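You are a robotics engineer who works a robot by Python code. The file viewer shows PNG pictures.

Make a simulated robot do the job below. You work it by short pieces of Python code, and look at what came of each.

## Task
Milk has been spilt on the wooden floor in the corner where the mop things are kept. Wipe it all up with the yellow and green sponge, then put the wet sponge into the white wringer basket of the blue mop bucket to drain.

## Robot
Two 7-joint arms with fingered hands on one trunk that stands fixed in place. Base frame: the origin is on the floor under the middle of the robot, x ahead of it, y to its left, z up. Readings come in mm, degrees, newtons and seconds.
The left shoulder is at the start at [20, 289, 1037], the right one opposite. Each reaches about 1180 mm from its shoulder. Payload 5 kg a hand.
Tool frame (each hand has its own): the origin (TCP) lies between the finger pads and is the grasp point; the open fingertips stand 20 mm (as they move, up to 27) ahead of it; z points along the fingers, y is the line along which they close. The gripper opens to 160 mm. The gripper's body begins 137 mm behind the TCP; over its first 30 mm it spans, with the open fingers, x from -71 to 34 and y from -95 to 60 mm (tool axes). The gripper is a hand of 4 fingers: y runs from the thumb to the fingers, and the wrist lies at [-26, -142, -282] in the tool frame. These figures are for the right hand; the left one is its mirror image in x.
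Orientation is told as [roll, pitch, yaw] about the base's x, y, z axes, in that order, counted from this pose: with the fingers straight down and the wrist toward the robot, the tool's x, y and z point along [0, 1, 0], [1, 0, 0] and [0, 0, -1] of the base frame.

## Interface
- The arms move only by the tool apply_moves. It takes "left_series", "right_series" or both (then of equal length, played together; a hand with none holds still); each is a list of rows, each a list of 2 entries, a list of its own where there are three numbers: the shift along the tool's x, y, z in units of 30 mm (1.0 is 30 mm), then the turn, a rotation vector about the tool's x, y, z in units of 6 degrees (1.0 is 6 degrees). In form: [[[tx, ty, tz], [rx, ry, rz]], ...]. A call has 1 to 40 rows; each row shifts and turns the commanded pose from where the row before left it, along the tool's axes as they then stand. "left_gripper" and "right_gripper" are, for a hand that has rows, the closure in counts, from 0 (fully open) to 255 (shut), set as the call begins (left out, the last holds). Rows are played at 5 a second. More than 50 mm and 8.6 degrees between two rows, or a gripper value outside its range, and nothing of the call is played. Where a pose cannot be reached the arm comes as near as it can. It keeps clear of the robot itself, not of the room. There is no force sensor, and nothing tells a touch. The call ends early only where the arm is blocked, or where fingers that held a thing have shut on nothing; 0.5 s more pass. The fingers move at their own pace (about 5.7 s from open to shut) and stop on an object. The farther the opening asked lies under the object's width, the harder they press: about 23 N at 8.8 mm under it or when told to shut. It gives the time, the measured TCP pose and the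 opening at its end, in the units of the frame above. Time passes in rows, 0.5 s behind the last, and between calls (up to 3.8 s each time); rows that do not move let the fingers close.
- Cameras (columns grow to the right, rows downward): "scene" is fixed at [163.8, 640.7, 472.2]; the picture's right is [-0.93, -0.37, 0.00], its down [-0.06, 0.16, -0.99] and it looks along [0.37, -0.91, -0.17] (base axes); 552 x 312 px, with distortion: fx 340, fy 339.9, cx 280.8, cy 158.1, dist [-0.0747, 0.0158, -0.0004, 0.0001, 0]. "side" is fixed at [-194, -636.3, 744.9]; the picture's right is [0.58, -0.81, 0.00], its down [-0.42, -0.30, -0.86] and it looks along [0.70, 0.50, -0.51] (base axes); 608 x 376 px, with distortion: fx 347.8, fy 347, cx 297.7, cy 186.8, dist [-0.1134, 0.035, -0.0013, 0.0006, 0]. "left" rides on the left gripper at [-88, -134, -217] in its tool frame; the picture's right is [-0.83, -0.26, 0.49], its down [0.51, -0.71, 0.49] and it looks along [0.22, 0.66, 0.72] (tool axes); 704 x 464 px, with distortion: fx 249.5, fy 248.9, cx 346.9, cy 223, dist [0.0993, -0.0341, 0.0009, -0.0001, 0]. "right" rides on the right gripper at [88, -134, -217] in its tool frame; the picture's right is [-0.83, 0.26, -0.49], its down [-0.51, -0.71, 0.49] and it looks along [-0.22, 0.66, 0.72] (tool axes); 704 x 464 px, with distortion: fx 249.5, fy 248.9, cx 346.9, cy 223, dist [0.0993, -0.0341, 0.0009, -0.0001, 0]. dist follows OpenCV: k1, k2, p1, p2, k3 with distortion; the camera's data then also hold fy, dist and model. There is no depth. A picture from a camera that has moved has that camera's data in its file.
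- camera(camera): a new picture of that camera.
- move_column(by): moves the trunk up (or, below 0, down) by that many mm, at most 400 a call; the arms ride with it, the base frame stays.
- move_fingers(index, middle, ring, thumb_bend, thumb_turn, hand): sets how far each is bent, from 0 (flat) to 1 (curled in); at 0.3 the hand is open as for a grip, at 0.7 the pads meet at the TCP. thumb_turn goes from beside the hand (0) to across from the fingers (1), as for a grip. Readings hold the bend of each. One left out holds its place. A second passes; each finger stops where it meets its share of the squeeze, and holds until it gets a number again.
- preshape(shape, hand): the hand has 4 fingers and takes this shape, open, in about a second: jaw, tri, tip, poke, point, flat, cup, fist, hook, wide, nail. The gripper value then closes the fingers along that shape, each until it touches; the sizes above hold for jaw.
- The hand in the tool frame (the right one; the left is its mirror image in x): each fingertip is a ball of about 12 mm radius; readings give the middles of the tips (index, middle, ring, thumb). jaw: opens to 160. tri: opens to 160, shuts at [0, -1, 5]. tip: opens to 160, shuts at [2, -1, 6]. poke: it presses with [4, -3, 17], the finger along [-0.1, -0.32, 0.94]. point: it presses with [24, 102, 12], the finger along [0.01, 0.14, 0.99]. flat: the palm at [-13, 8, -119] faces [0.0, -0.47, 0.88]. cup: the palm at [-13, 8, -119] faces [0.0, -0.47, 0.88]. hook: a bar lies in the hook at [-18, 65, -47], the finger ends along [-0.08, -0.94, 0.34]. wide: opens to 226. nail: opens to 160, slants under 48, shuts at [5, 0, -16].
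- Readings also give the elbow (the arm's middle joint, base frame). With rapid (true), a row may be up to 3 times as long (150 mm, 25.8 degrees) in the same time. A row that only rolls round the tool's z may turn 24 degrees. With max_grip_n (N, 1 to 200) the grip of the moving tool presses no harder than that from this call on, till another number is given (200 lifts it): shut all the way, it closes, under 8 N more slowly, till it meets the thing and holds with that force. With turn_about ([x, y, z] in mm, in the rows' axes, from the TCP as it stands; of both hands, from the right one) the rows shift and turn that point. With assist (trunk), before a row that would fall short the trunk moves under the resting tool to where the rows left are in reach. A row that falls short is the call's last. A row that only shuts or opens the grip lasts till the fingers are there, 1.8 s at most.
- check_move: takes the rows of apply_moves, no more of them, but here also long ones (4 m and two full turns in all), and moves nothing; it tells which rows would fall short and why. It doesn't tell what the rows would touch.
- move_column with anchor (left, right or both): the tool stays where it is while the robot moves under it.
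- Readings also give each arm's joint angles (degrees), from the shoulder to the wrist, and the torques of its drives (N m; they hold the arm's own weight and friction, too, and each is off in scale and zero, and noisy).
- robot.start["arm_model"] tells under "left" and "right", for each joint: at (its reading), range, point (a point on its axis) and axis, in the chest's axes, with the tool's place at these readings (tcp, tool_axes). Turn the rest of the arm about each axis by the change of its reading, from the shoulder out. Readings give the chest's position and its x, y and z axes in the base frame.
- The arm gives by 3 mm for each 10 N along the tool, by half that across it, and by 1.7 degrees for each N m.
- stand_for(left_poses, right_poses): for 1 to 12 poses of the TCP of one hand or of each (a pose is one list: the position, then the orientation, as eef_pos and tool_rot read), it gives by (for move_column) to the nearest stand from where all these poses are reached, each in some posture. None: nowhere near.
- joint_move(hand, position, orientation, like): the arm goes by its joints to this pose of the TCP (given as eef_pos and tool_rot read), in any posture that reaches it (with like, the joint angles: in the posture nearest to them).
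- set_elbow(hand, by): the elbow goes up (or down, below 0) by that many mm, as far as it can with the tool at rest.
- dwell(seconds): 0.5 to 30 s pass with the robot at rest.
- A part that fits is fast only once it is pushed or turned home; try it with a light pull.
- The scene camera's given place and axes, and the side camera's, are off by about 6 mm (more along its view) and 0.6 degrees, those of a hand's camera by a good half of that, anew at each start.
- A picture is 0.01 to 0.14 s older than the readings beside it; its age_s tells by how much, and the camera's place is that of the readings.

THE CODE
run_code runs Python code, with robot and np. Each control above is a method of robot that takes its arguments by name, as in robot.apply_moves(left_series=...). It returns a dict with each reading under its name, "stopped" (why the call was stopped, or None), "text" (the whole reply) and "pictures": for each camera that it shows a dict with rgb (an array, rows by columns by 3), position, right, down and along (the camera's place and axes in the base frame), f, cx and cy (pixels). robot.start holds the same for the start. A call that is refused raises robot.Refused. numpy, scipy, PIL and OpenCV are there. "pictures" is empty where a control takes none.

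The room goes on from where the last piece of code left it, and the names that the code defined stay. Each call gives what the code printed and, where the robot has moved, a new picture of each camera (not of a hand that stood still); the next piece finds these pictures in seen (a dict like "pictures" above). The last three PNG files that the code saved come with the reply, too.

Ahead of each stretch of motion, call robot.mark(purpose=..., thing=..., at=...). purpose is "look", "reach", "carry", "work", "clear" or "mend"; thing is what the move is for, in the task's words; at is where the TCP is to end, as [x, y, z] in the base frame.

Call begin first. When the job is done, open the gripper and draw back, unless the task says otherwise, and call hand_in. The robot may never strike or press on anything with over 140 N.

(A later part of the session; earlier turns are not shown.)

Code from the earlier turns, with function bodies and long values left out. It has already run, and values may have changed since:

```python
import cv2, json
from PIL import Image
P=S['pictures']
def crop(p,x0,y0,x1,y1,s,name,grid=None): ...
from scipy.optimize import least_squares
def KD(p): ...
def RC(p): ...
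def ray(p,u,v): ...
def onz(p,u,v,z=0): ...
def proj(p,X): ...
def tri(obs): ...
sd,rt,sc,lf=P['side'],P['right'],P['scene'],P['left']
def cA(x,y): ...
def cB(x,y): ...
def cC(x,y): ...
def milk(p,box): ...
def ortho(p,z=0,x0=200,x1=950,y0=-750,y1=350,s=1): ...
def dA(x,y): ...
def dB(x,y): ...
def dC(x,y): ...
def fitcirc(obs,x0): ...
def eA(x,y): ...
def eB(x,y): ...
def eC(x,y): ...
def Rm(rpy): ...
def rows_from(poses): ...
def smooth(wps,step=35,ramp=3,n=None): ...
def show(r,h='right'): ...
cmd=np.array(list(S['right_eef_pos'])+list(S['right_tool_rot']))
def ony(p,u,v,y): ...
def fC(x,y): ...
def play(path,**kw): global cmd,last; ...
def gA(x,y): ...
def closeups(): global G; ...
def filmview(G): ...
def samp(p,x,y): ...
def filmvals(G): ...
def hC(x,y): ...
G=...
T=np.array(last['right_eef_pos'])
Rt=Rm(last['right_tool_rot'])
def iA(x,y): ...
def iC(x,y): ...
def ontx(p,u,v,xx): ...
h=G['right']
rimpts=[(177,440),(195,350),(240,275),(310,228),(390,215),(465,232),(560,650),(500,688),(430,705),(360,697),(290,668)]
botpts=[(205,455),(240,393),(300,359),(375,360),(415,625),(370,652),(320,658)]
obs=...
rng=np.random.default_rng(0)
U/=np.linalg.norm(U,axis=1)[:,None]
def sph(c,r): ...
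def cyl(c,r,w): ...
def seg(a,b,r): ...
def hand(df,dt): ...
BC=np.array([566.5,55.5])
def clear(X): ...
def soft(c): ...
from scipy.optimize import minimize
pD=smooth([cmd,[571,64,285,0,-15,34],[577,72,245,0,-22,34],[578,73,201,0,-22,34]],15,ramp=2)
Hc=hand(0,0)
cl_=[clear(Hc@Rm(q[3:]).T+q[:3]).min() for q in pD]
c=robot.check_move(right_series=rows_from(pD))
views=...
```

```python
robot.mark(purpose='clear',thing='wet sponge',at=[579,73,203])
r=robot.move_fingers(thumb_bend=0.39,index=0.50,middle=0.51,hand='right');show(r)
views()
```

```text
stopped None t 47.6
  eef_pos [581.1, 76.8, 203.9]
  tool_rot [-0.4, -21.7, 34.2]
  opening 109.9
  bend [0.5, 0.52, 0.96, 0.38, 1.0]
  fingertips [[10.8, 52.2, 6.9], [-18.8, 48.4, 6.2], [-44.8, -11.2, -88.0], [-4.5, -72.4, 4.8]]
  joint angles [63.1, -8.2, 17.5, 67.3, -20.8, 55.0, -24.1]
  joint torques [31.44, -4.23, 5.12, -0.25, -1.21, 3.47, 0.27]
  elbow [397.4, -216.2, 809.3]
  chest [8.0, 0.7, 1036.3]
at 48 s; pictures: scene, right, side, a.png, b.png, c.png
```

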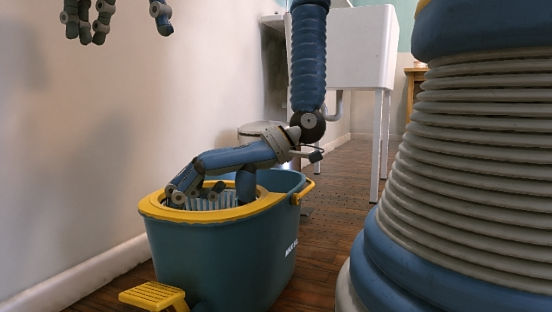

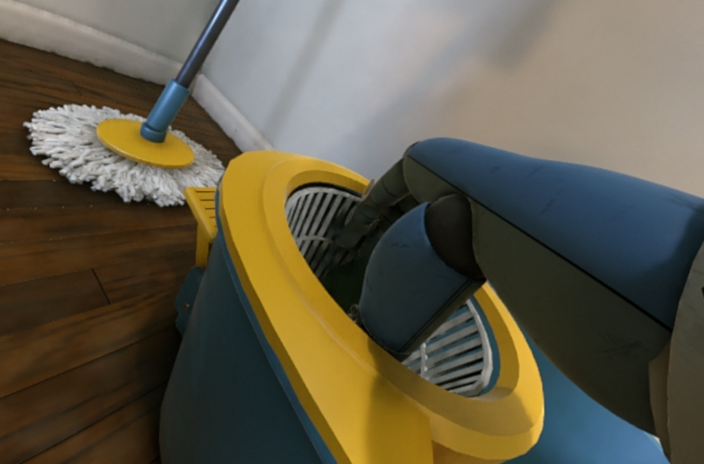

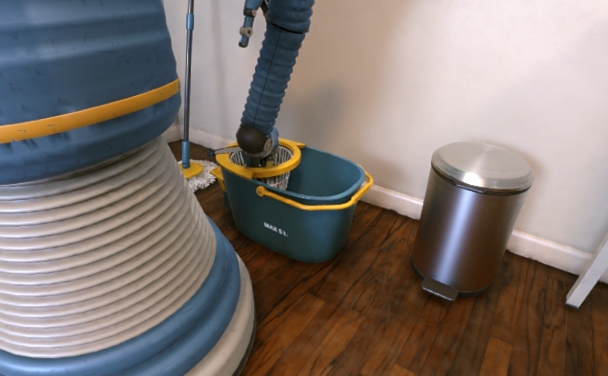

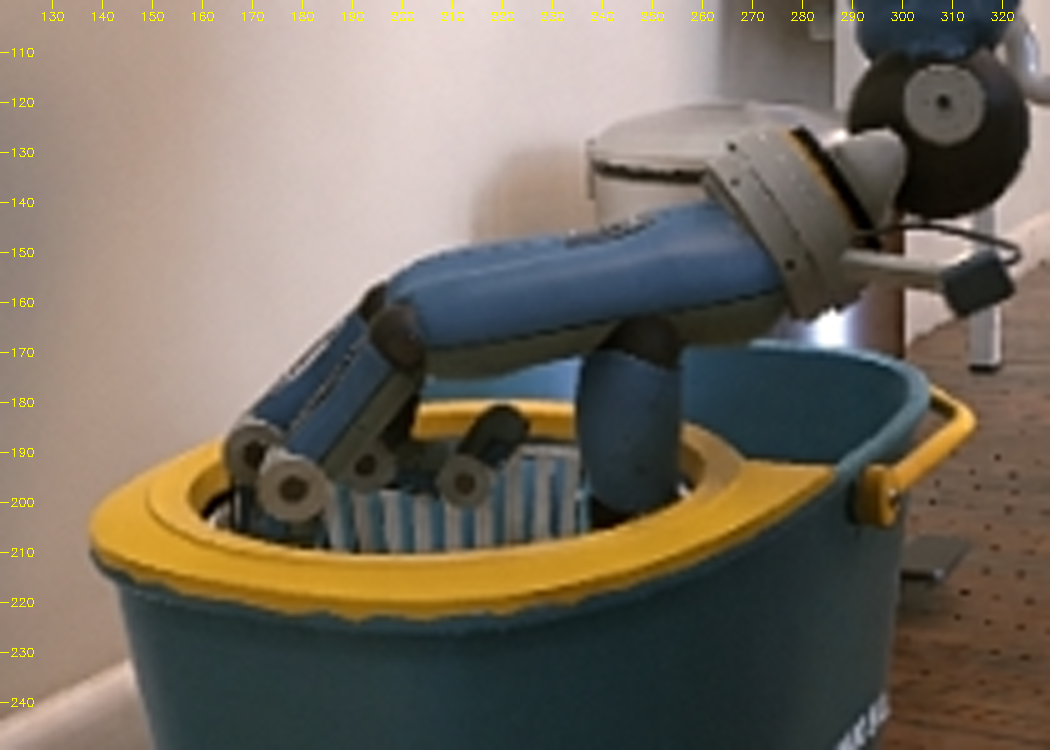

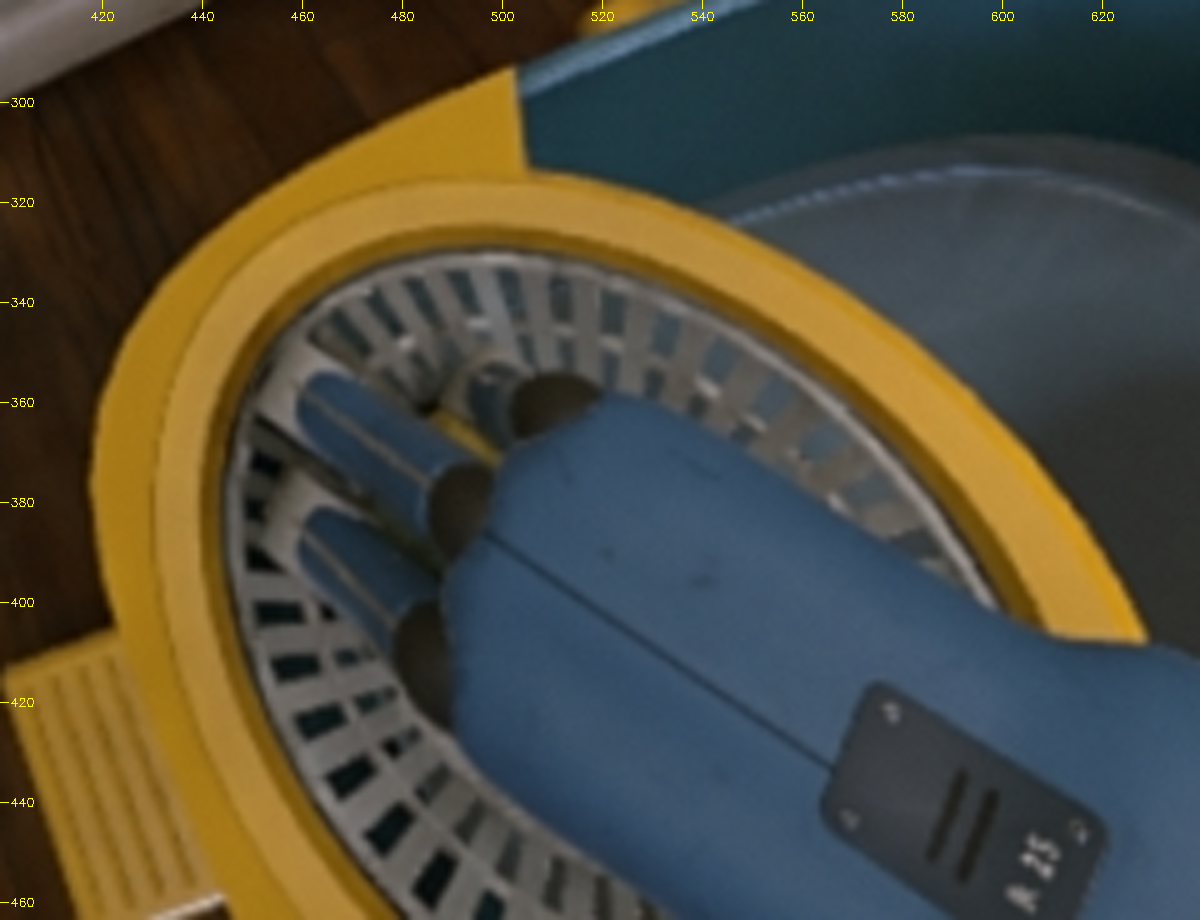

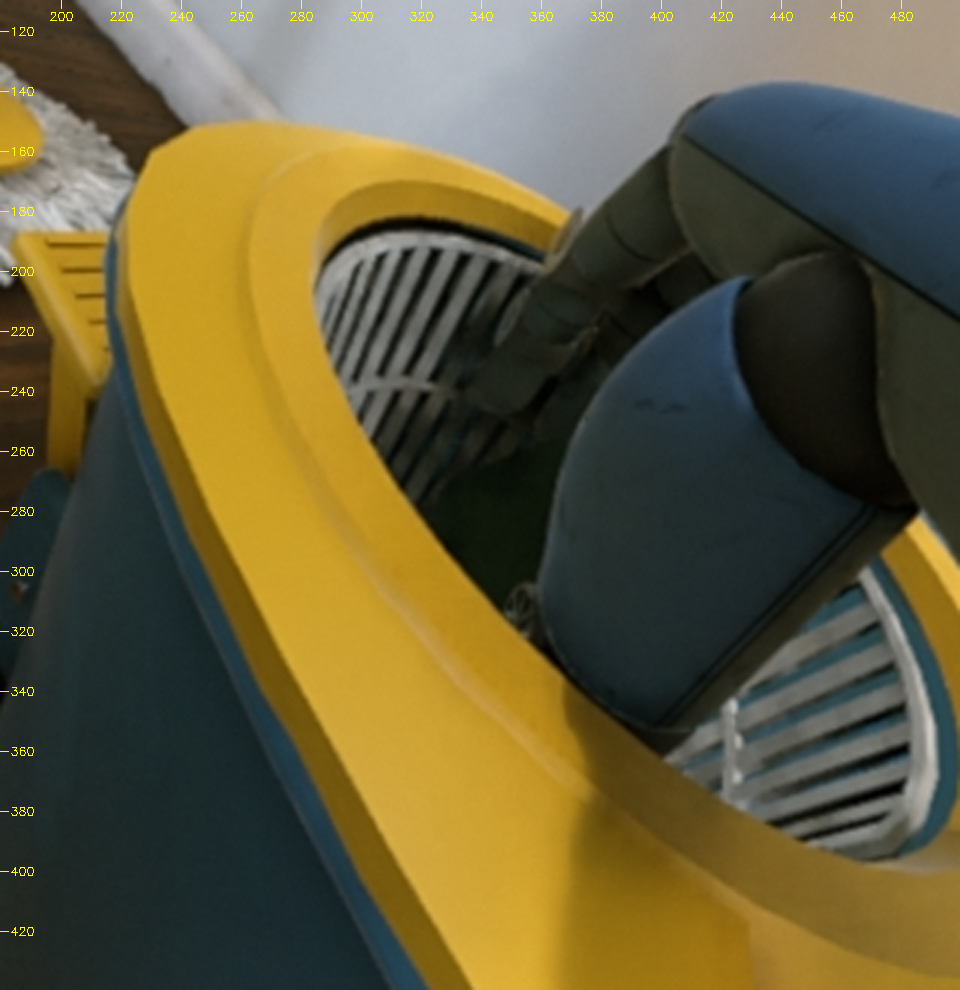

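```python
robot.mark(purpose='clear',thing='wet sponge and mop bucket',at=[520,-20,430])
pU=smooth([cmd,[580,74.5,240,0,-22,34],[578,72,295,0,-18,34],[567,56,355,0,-10,32],[520,-20,430,0,0,25]],22,ramp=3)
Ho=hand(3,23)
print(np.c_[pU,[clear(Ho@Rm(q[3:]).T+q[:3]).min() for q in pU]])
k=int(np.argmax(pU[:,2]>325))
r=play(pU[:k+1])
if r['stopped'] is None:
    r=play(pU[k:],right_gripper=0)
views()
```

```text
[[578.   73.  201.    0.  -22.   34.    0.5]
 [578.4  73.4 206.3   0.  -22.   34.    1. ]
 [579.2  73.9 216.8   0.  -22.   34.    2.3]
 [579.9  74.4 232.5   0.  -22.   34.    9.4]
 [579.8  74.3 253.6   0.  -21.6  34.   13.9]
 [579.1  73.4 274.8   0.  -20.   34.   24. ]
 [578.   71.9 295.6   0.  -17.9  34.   30.3]
 [575.6  68.6 316.7   0.  -15.5  33.6  37.3]
 [571.6  62.8 337.4   0.  -12.5  32.9  43.8]
 [566.8  55.7 355.6   0.   -9.9  32.   56.1]
 [561.1  47.  371.7   0.   -7.8  31.   69. ]
 [554.1  35.8 387.    0.   -5.7  29.9  80.7]
 [545.8  22.3 401.1   0.   -3.8  28.7  95. ]
 [536.3   6.8 413.9   0.   -2.1  27.3 109.6]
 [528.4  -6.1 422.5   0.   -1.   26.2 119.4]
 [522.9 -15.3 427.6   0.   -0.3  25.4 125.3]
 [520.  -20.  430.    0.    0.   25.  128. ]]
stopped None t 50.5
  eef_pos [569.7, 65.4, 339.7]
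  tool_rot [-0.1, -12.5, 33.0]
  opening 113.4
  bend [0.5, 0.51, 0.96, 0.4, 1.0]
  fingertips [[10.8, 52.2, 6.9], [-19.2, 49.9, 5.7], [-44.8, -11.2, -88.0], [-5.4, -75.1, 4.0]]
  joint angles [85.6, -7.6, 21.5, 94.2, -5.6, 52.3, -30.7]
  joint torques [39.37, -1.22, 10.32, -2.21, -2.01, 3.75, 0.31]
  elbow [456.6, -217.4, 972.4]
  chest [8.3, 1.4, 1037.1]
  cmd [571.6  62.8 337.4   0.  -12.5  32.9]
stopped None t 53.4
  eef_pos [517.7, -17.2, 431.3]
  tool_rot [-0.2, -0.3, 24.9]
  opening 152.4
  bend [0.31, 0.3, 0.95, 0.33, 0.97]
  fingertips [[14.5, 90.8, 6.7], [-14.7, 92.4, 6.9], [-44.5, -10.9, -85.9], [0.1, -93.8, 2.8]]
  joint angles [102.6, -4.9, 22.3, 114.3, 10.5, 47.9, -31.6]
  joint torques [37.56, 2.29, 8.45, -1.17, -1.57, 3.22, 0.35]
  elbow [460.7, -237.2, 1102.1]
  chest [9.7, 0.9, 1035.6]
  cmd [520. -20. 430.   0.   0.  25.]
at 54 s; pictures: scene, right, side, a.png, b.png, c.png
```

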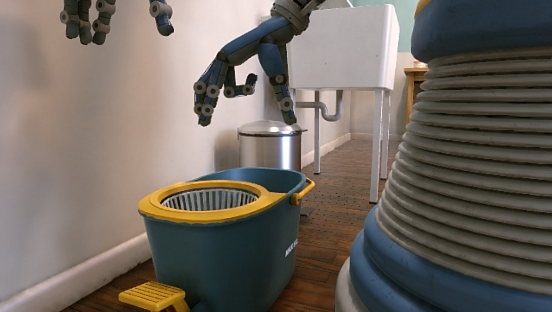

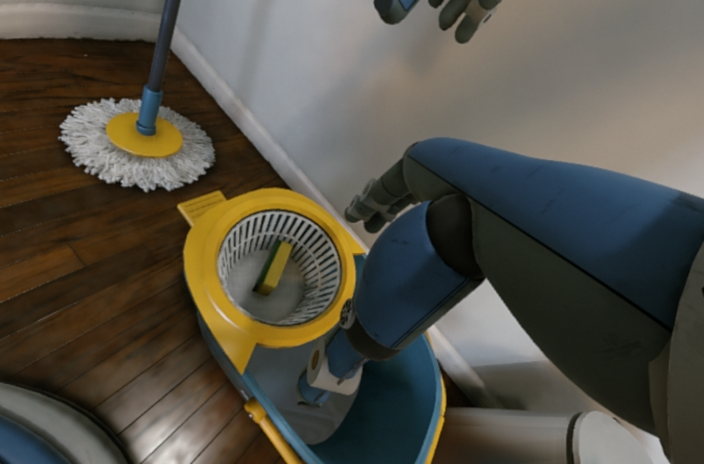

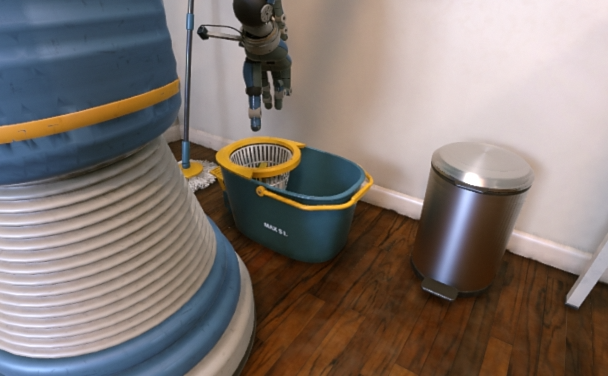

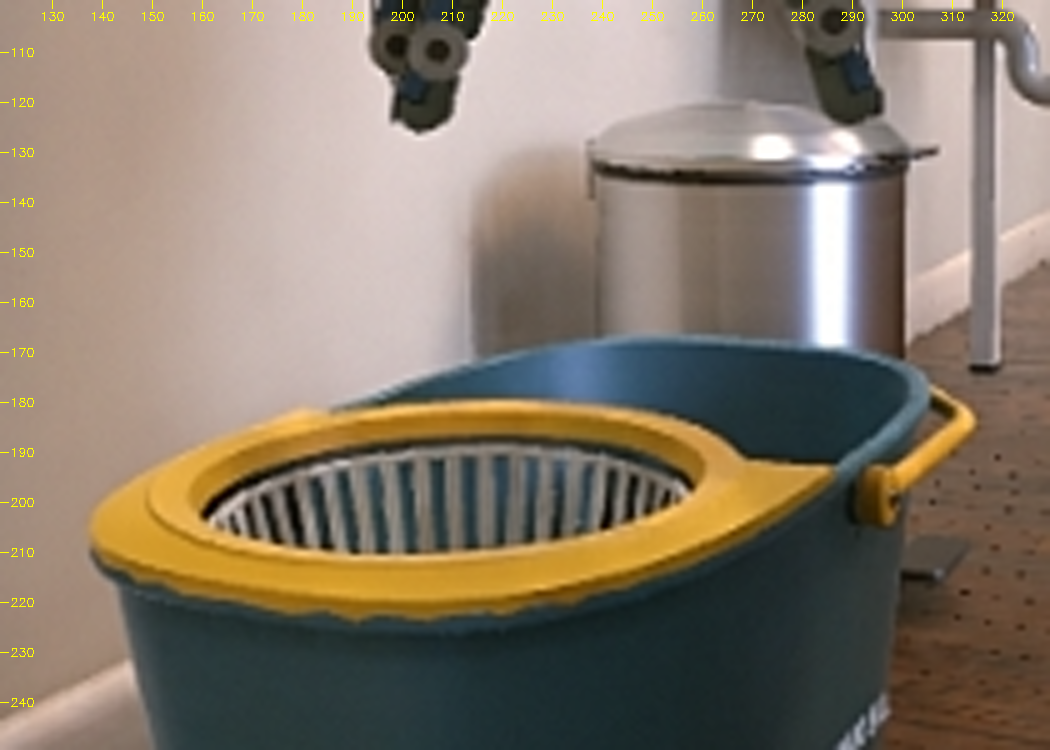

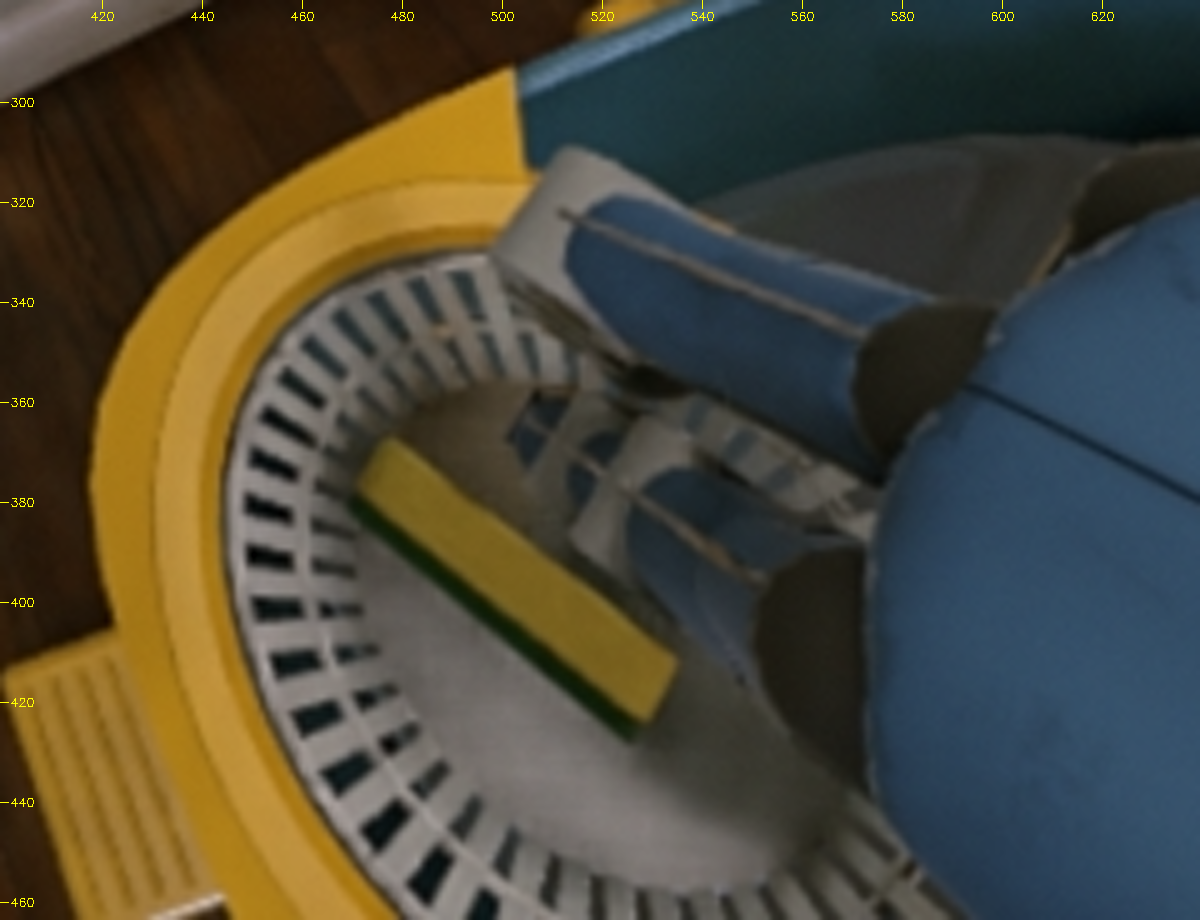

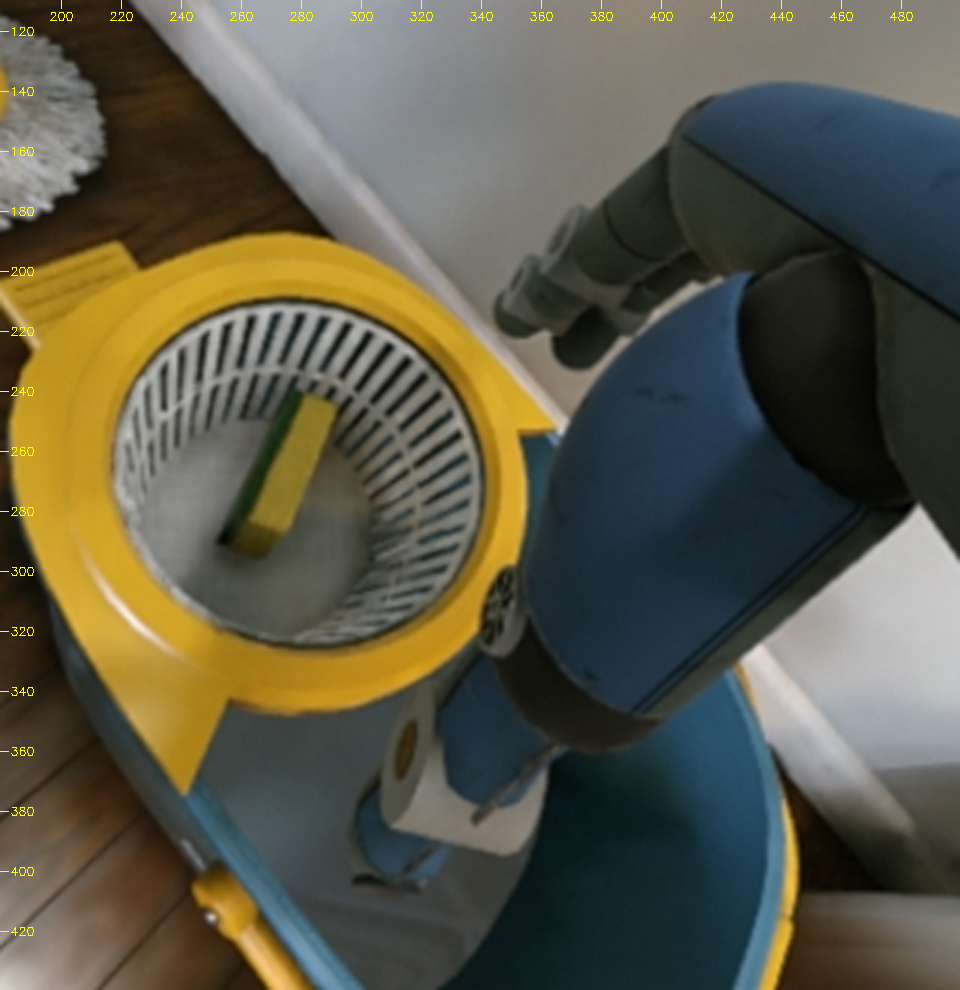

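```python
F={k:robot.camera(camera=k)['pictures'][k] for k in ('side','scene')}
a=np.vstack([P['side']['rgb'][125:376,170:560],F['side']['rgb'][125:376,170:560]])
Image.fromarray(cv2.resize(a,None,fx=2.5,fy=2.5,interpolation=cv2.INTER_CUBIC)).save('a.png')
Image.fromarray(np.clip(ortho(F['side'],0,320,600,-600,-220,3)*1.8,0,255).astype(np.uint8)).save('b.png')
crop(F['scene'],270,185,380,312,8,'c.png',10)
```

```text
at 56 s; pictures: a.png, b.png, c.png
```

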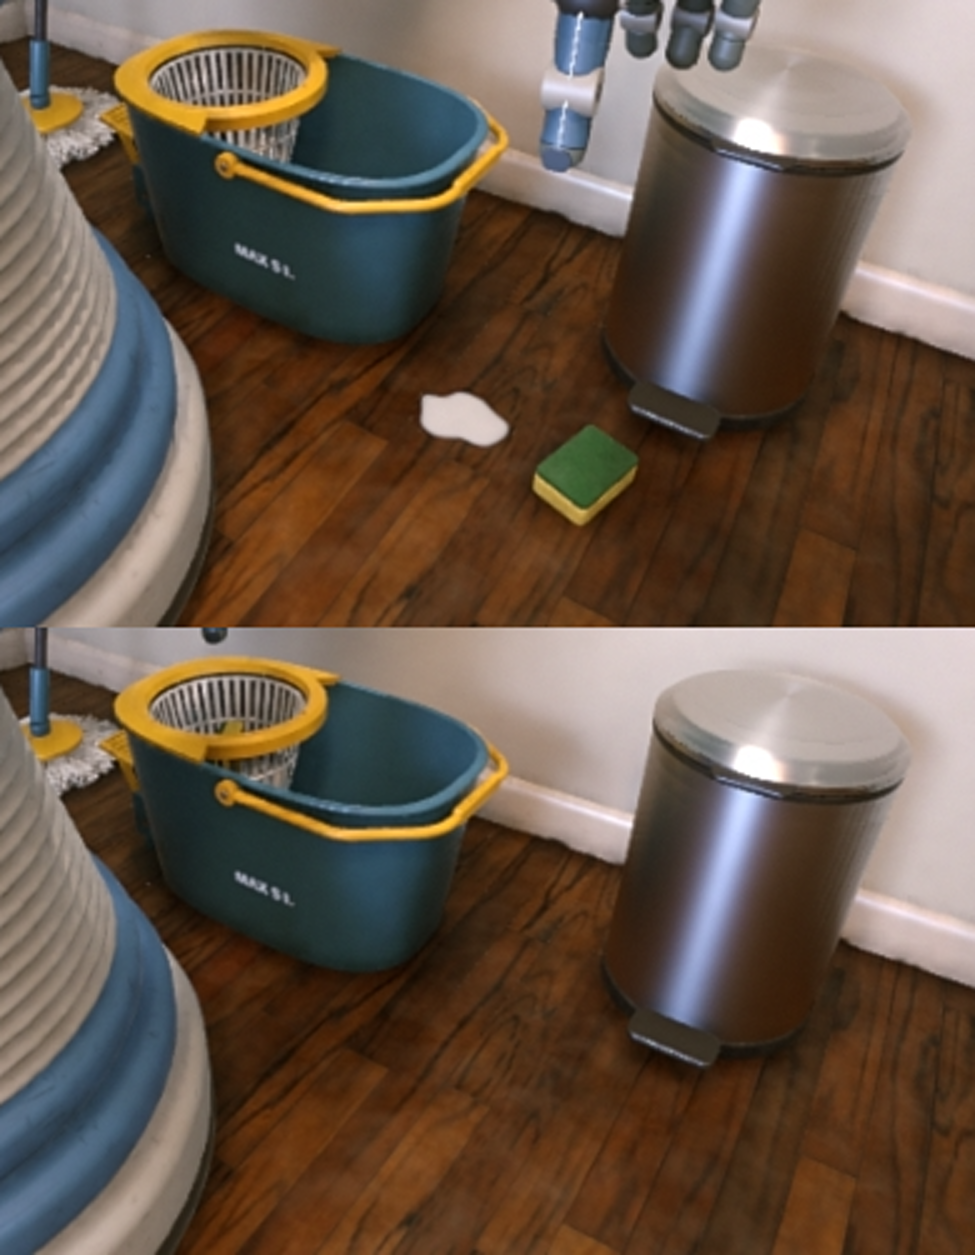

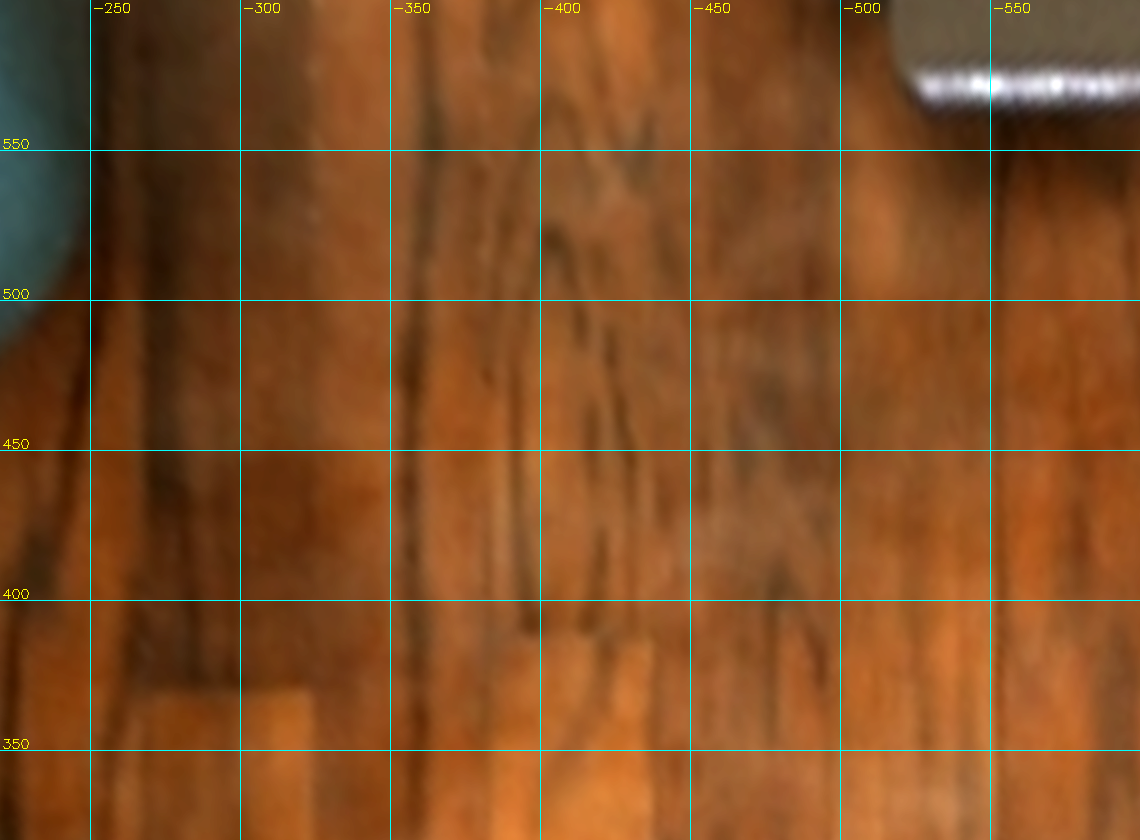

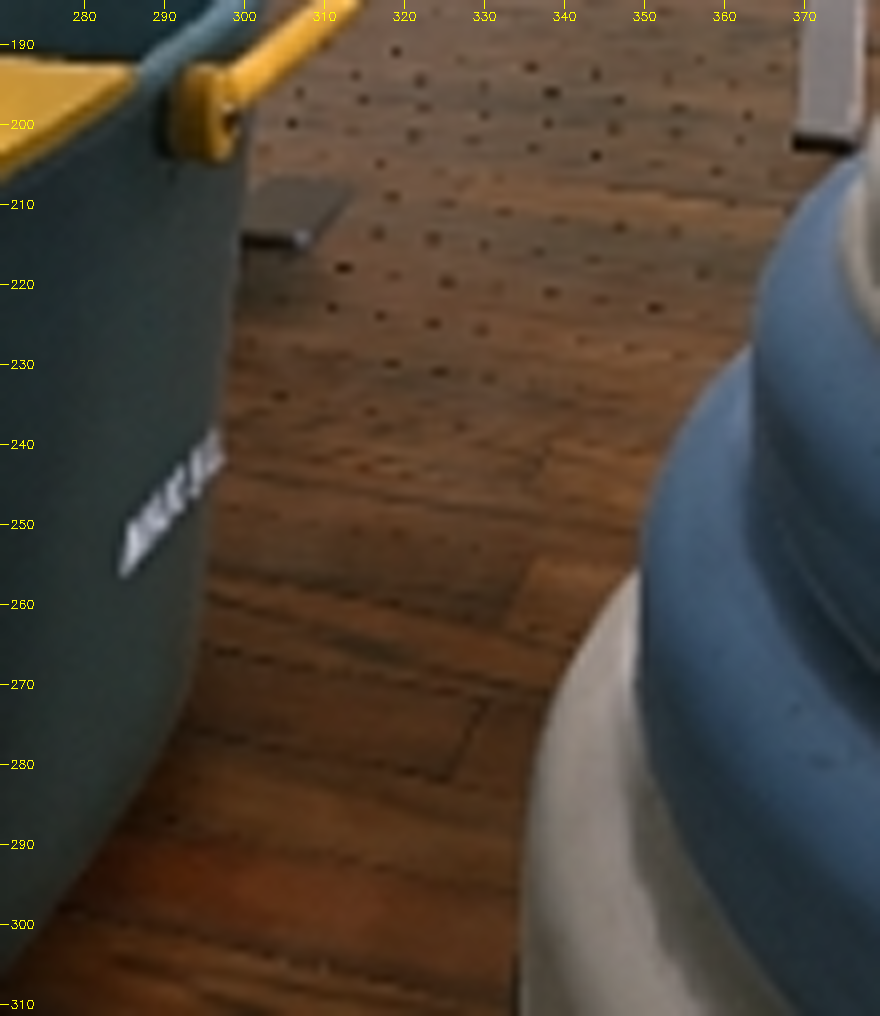

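Request:
hand_in()

```text
Handed in.
```

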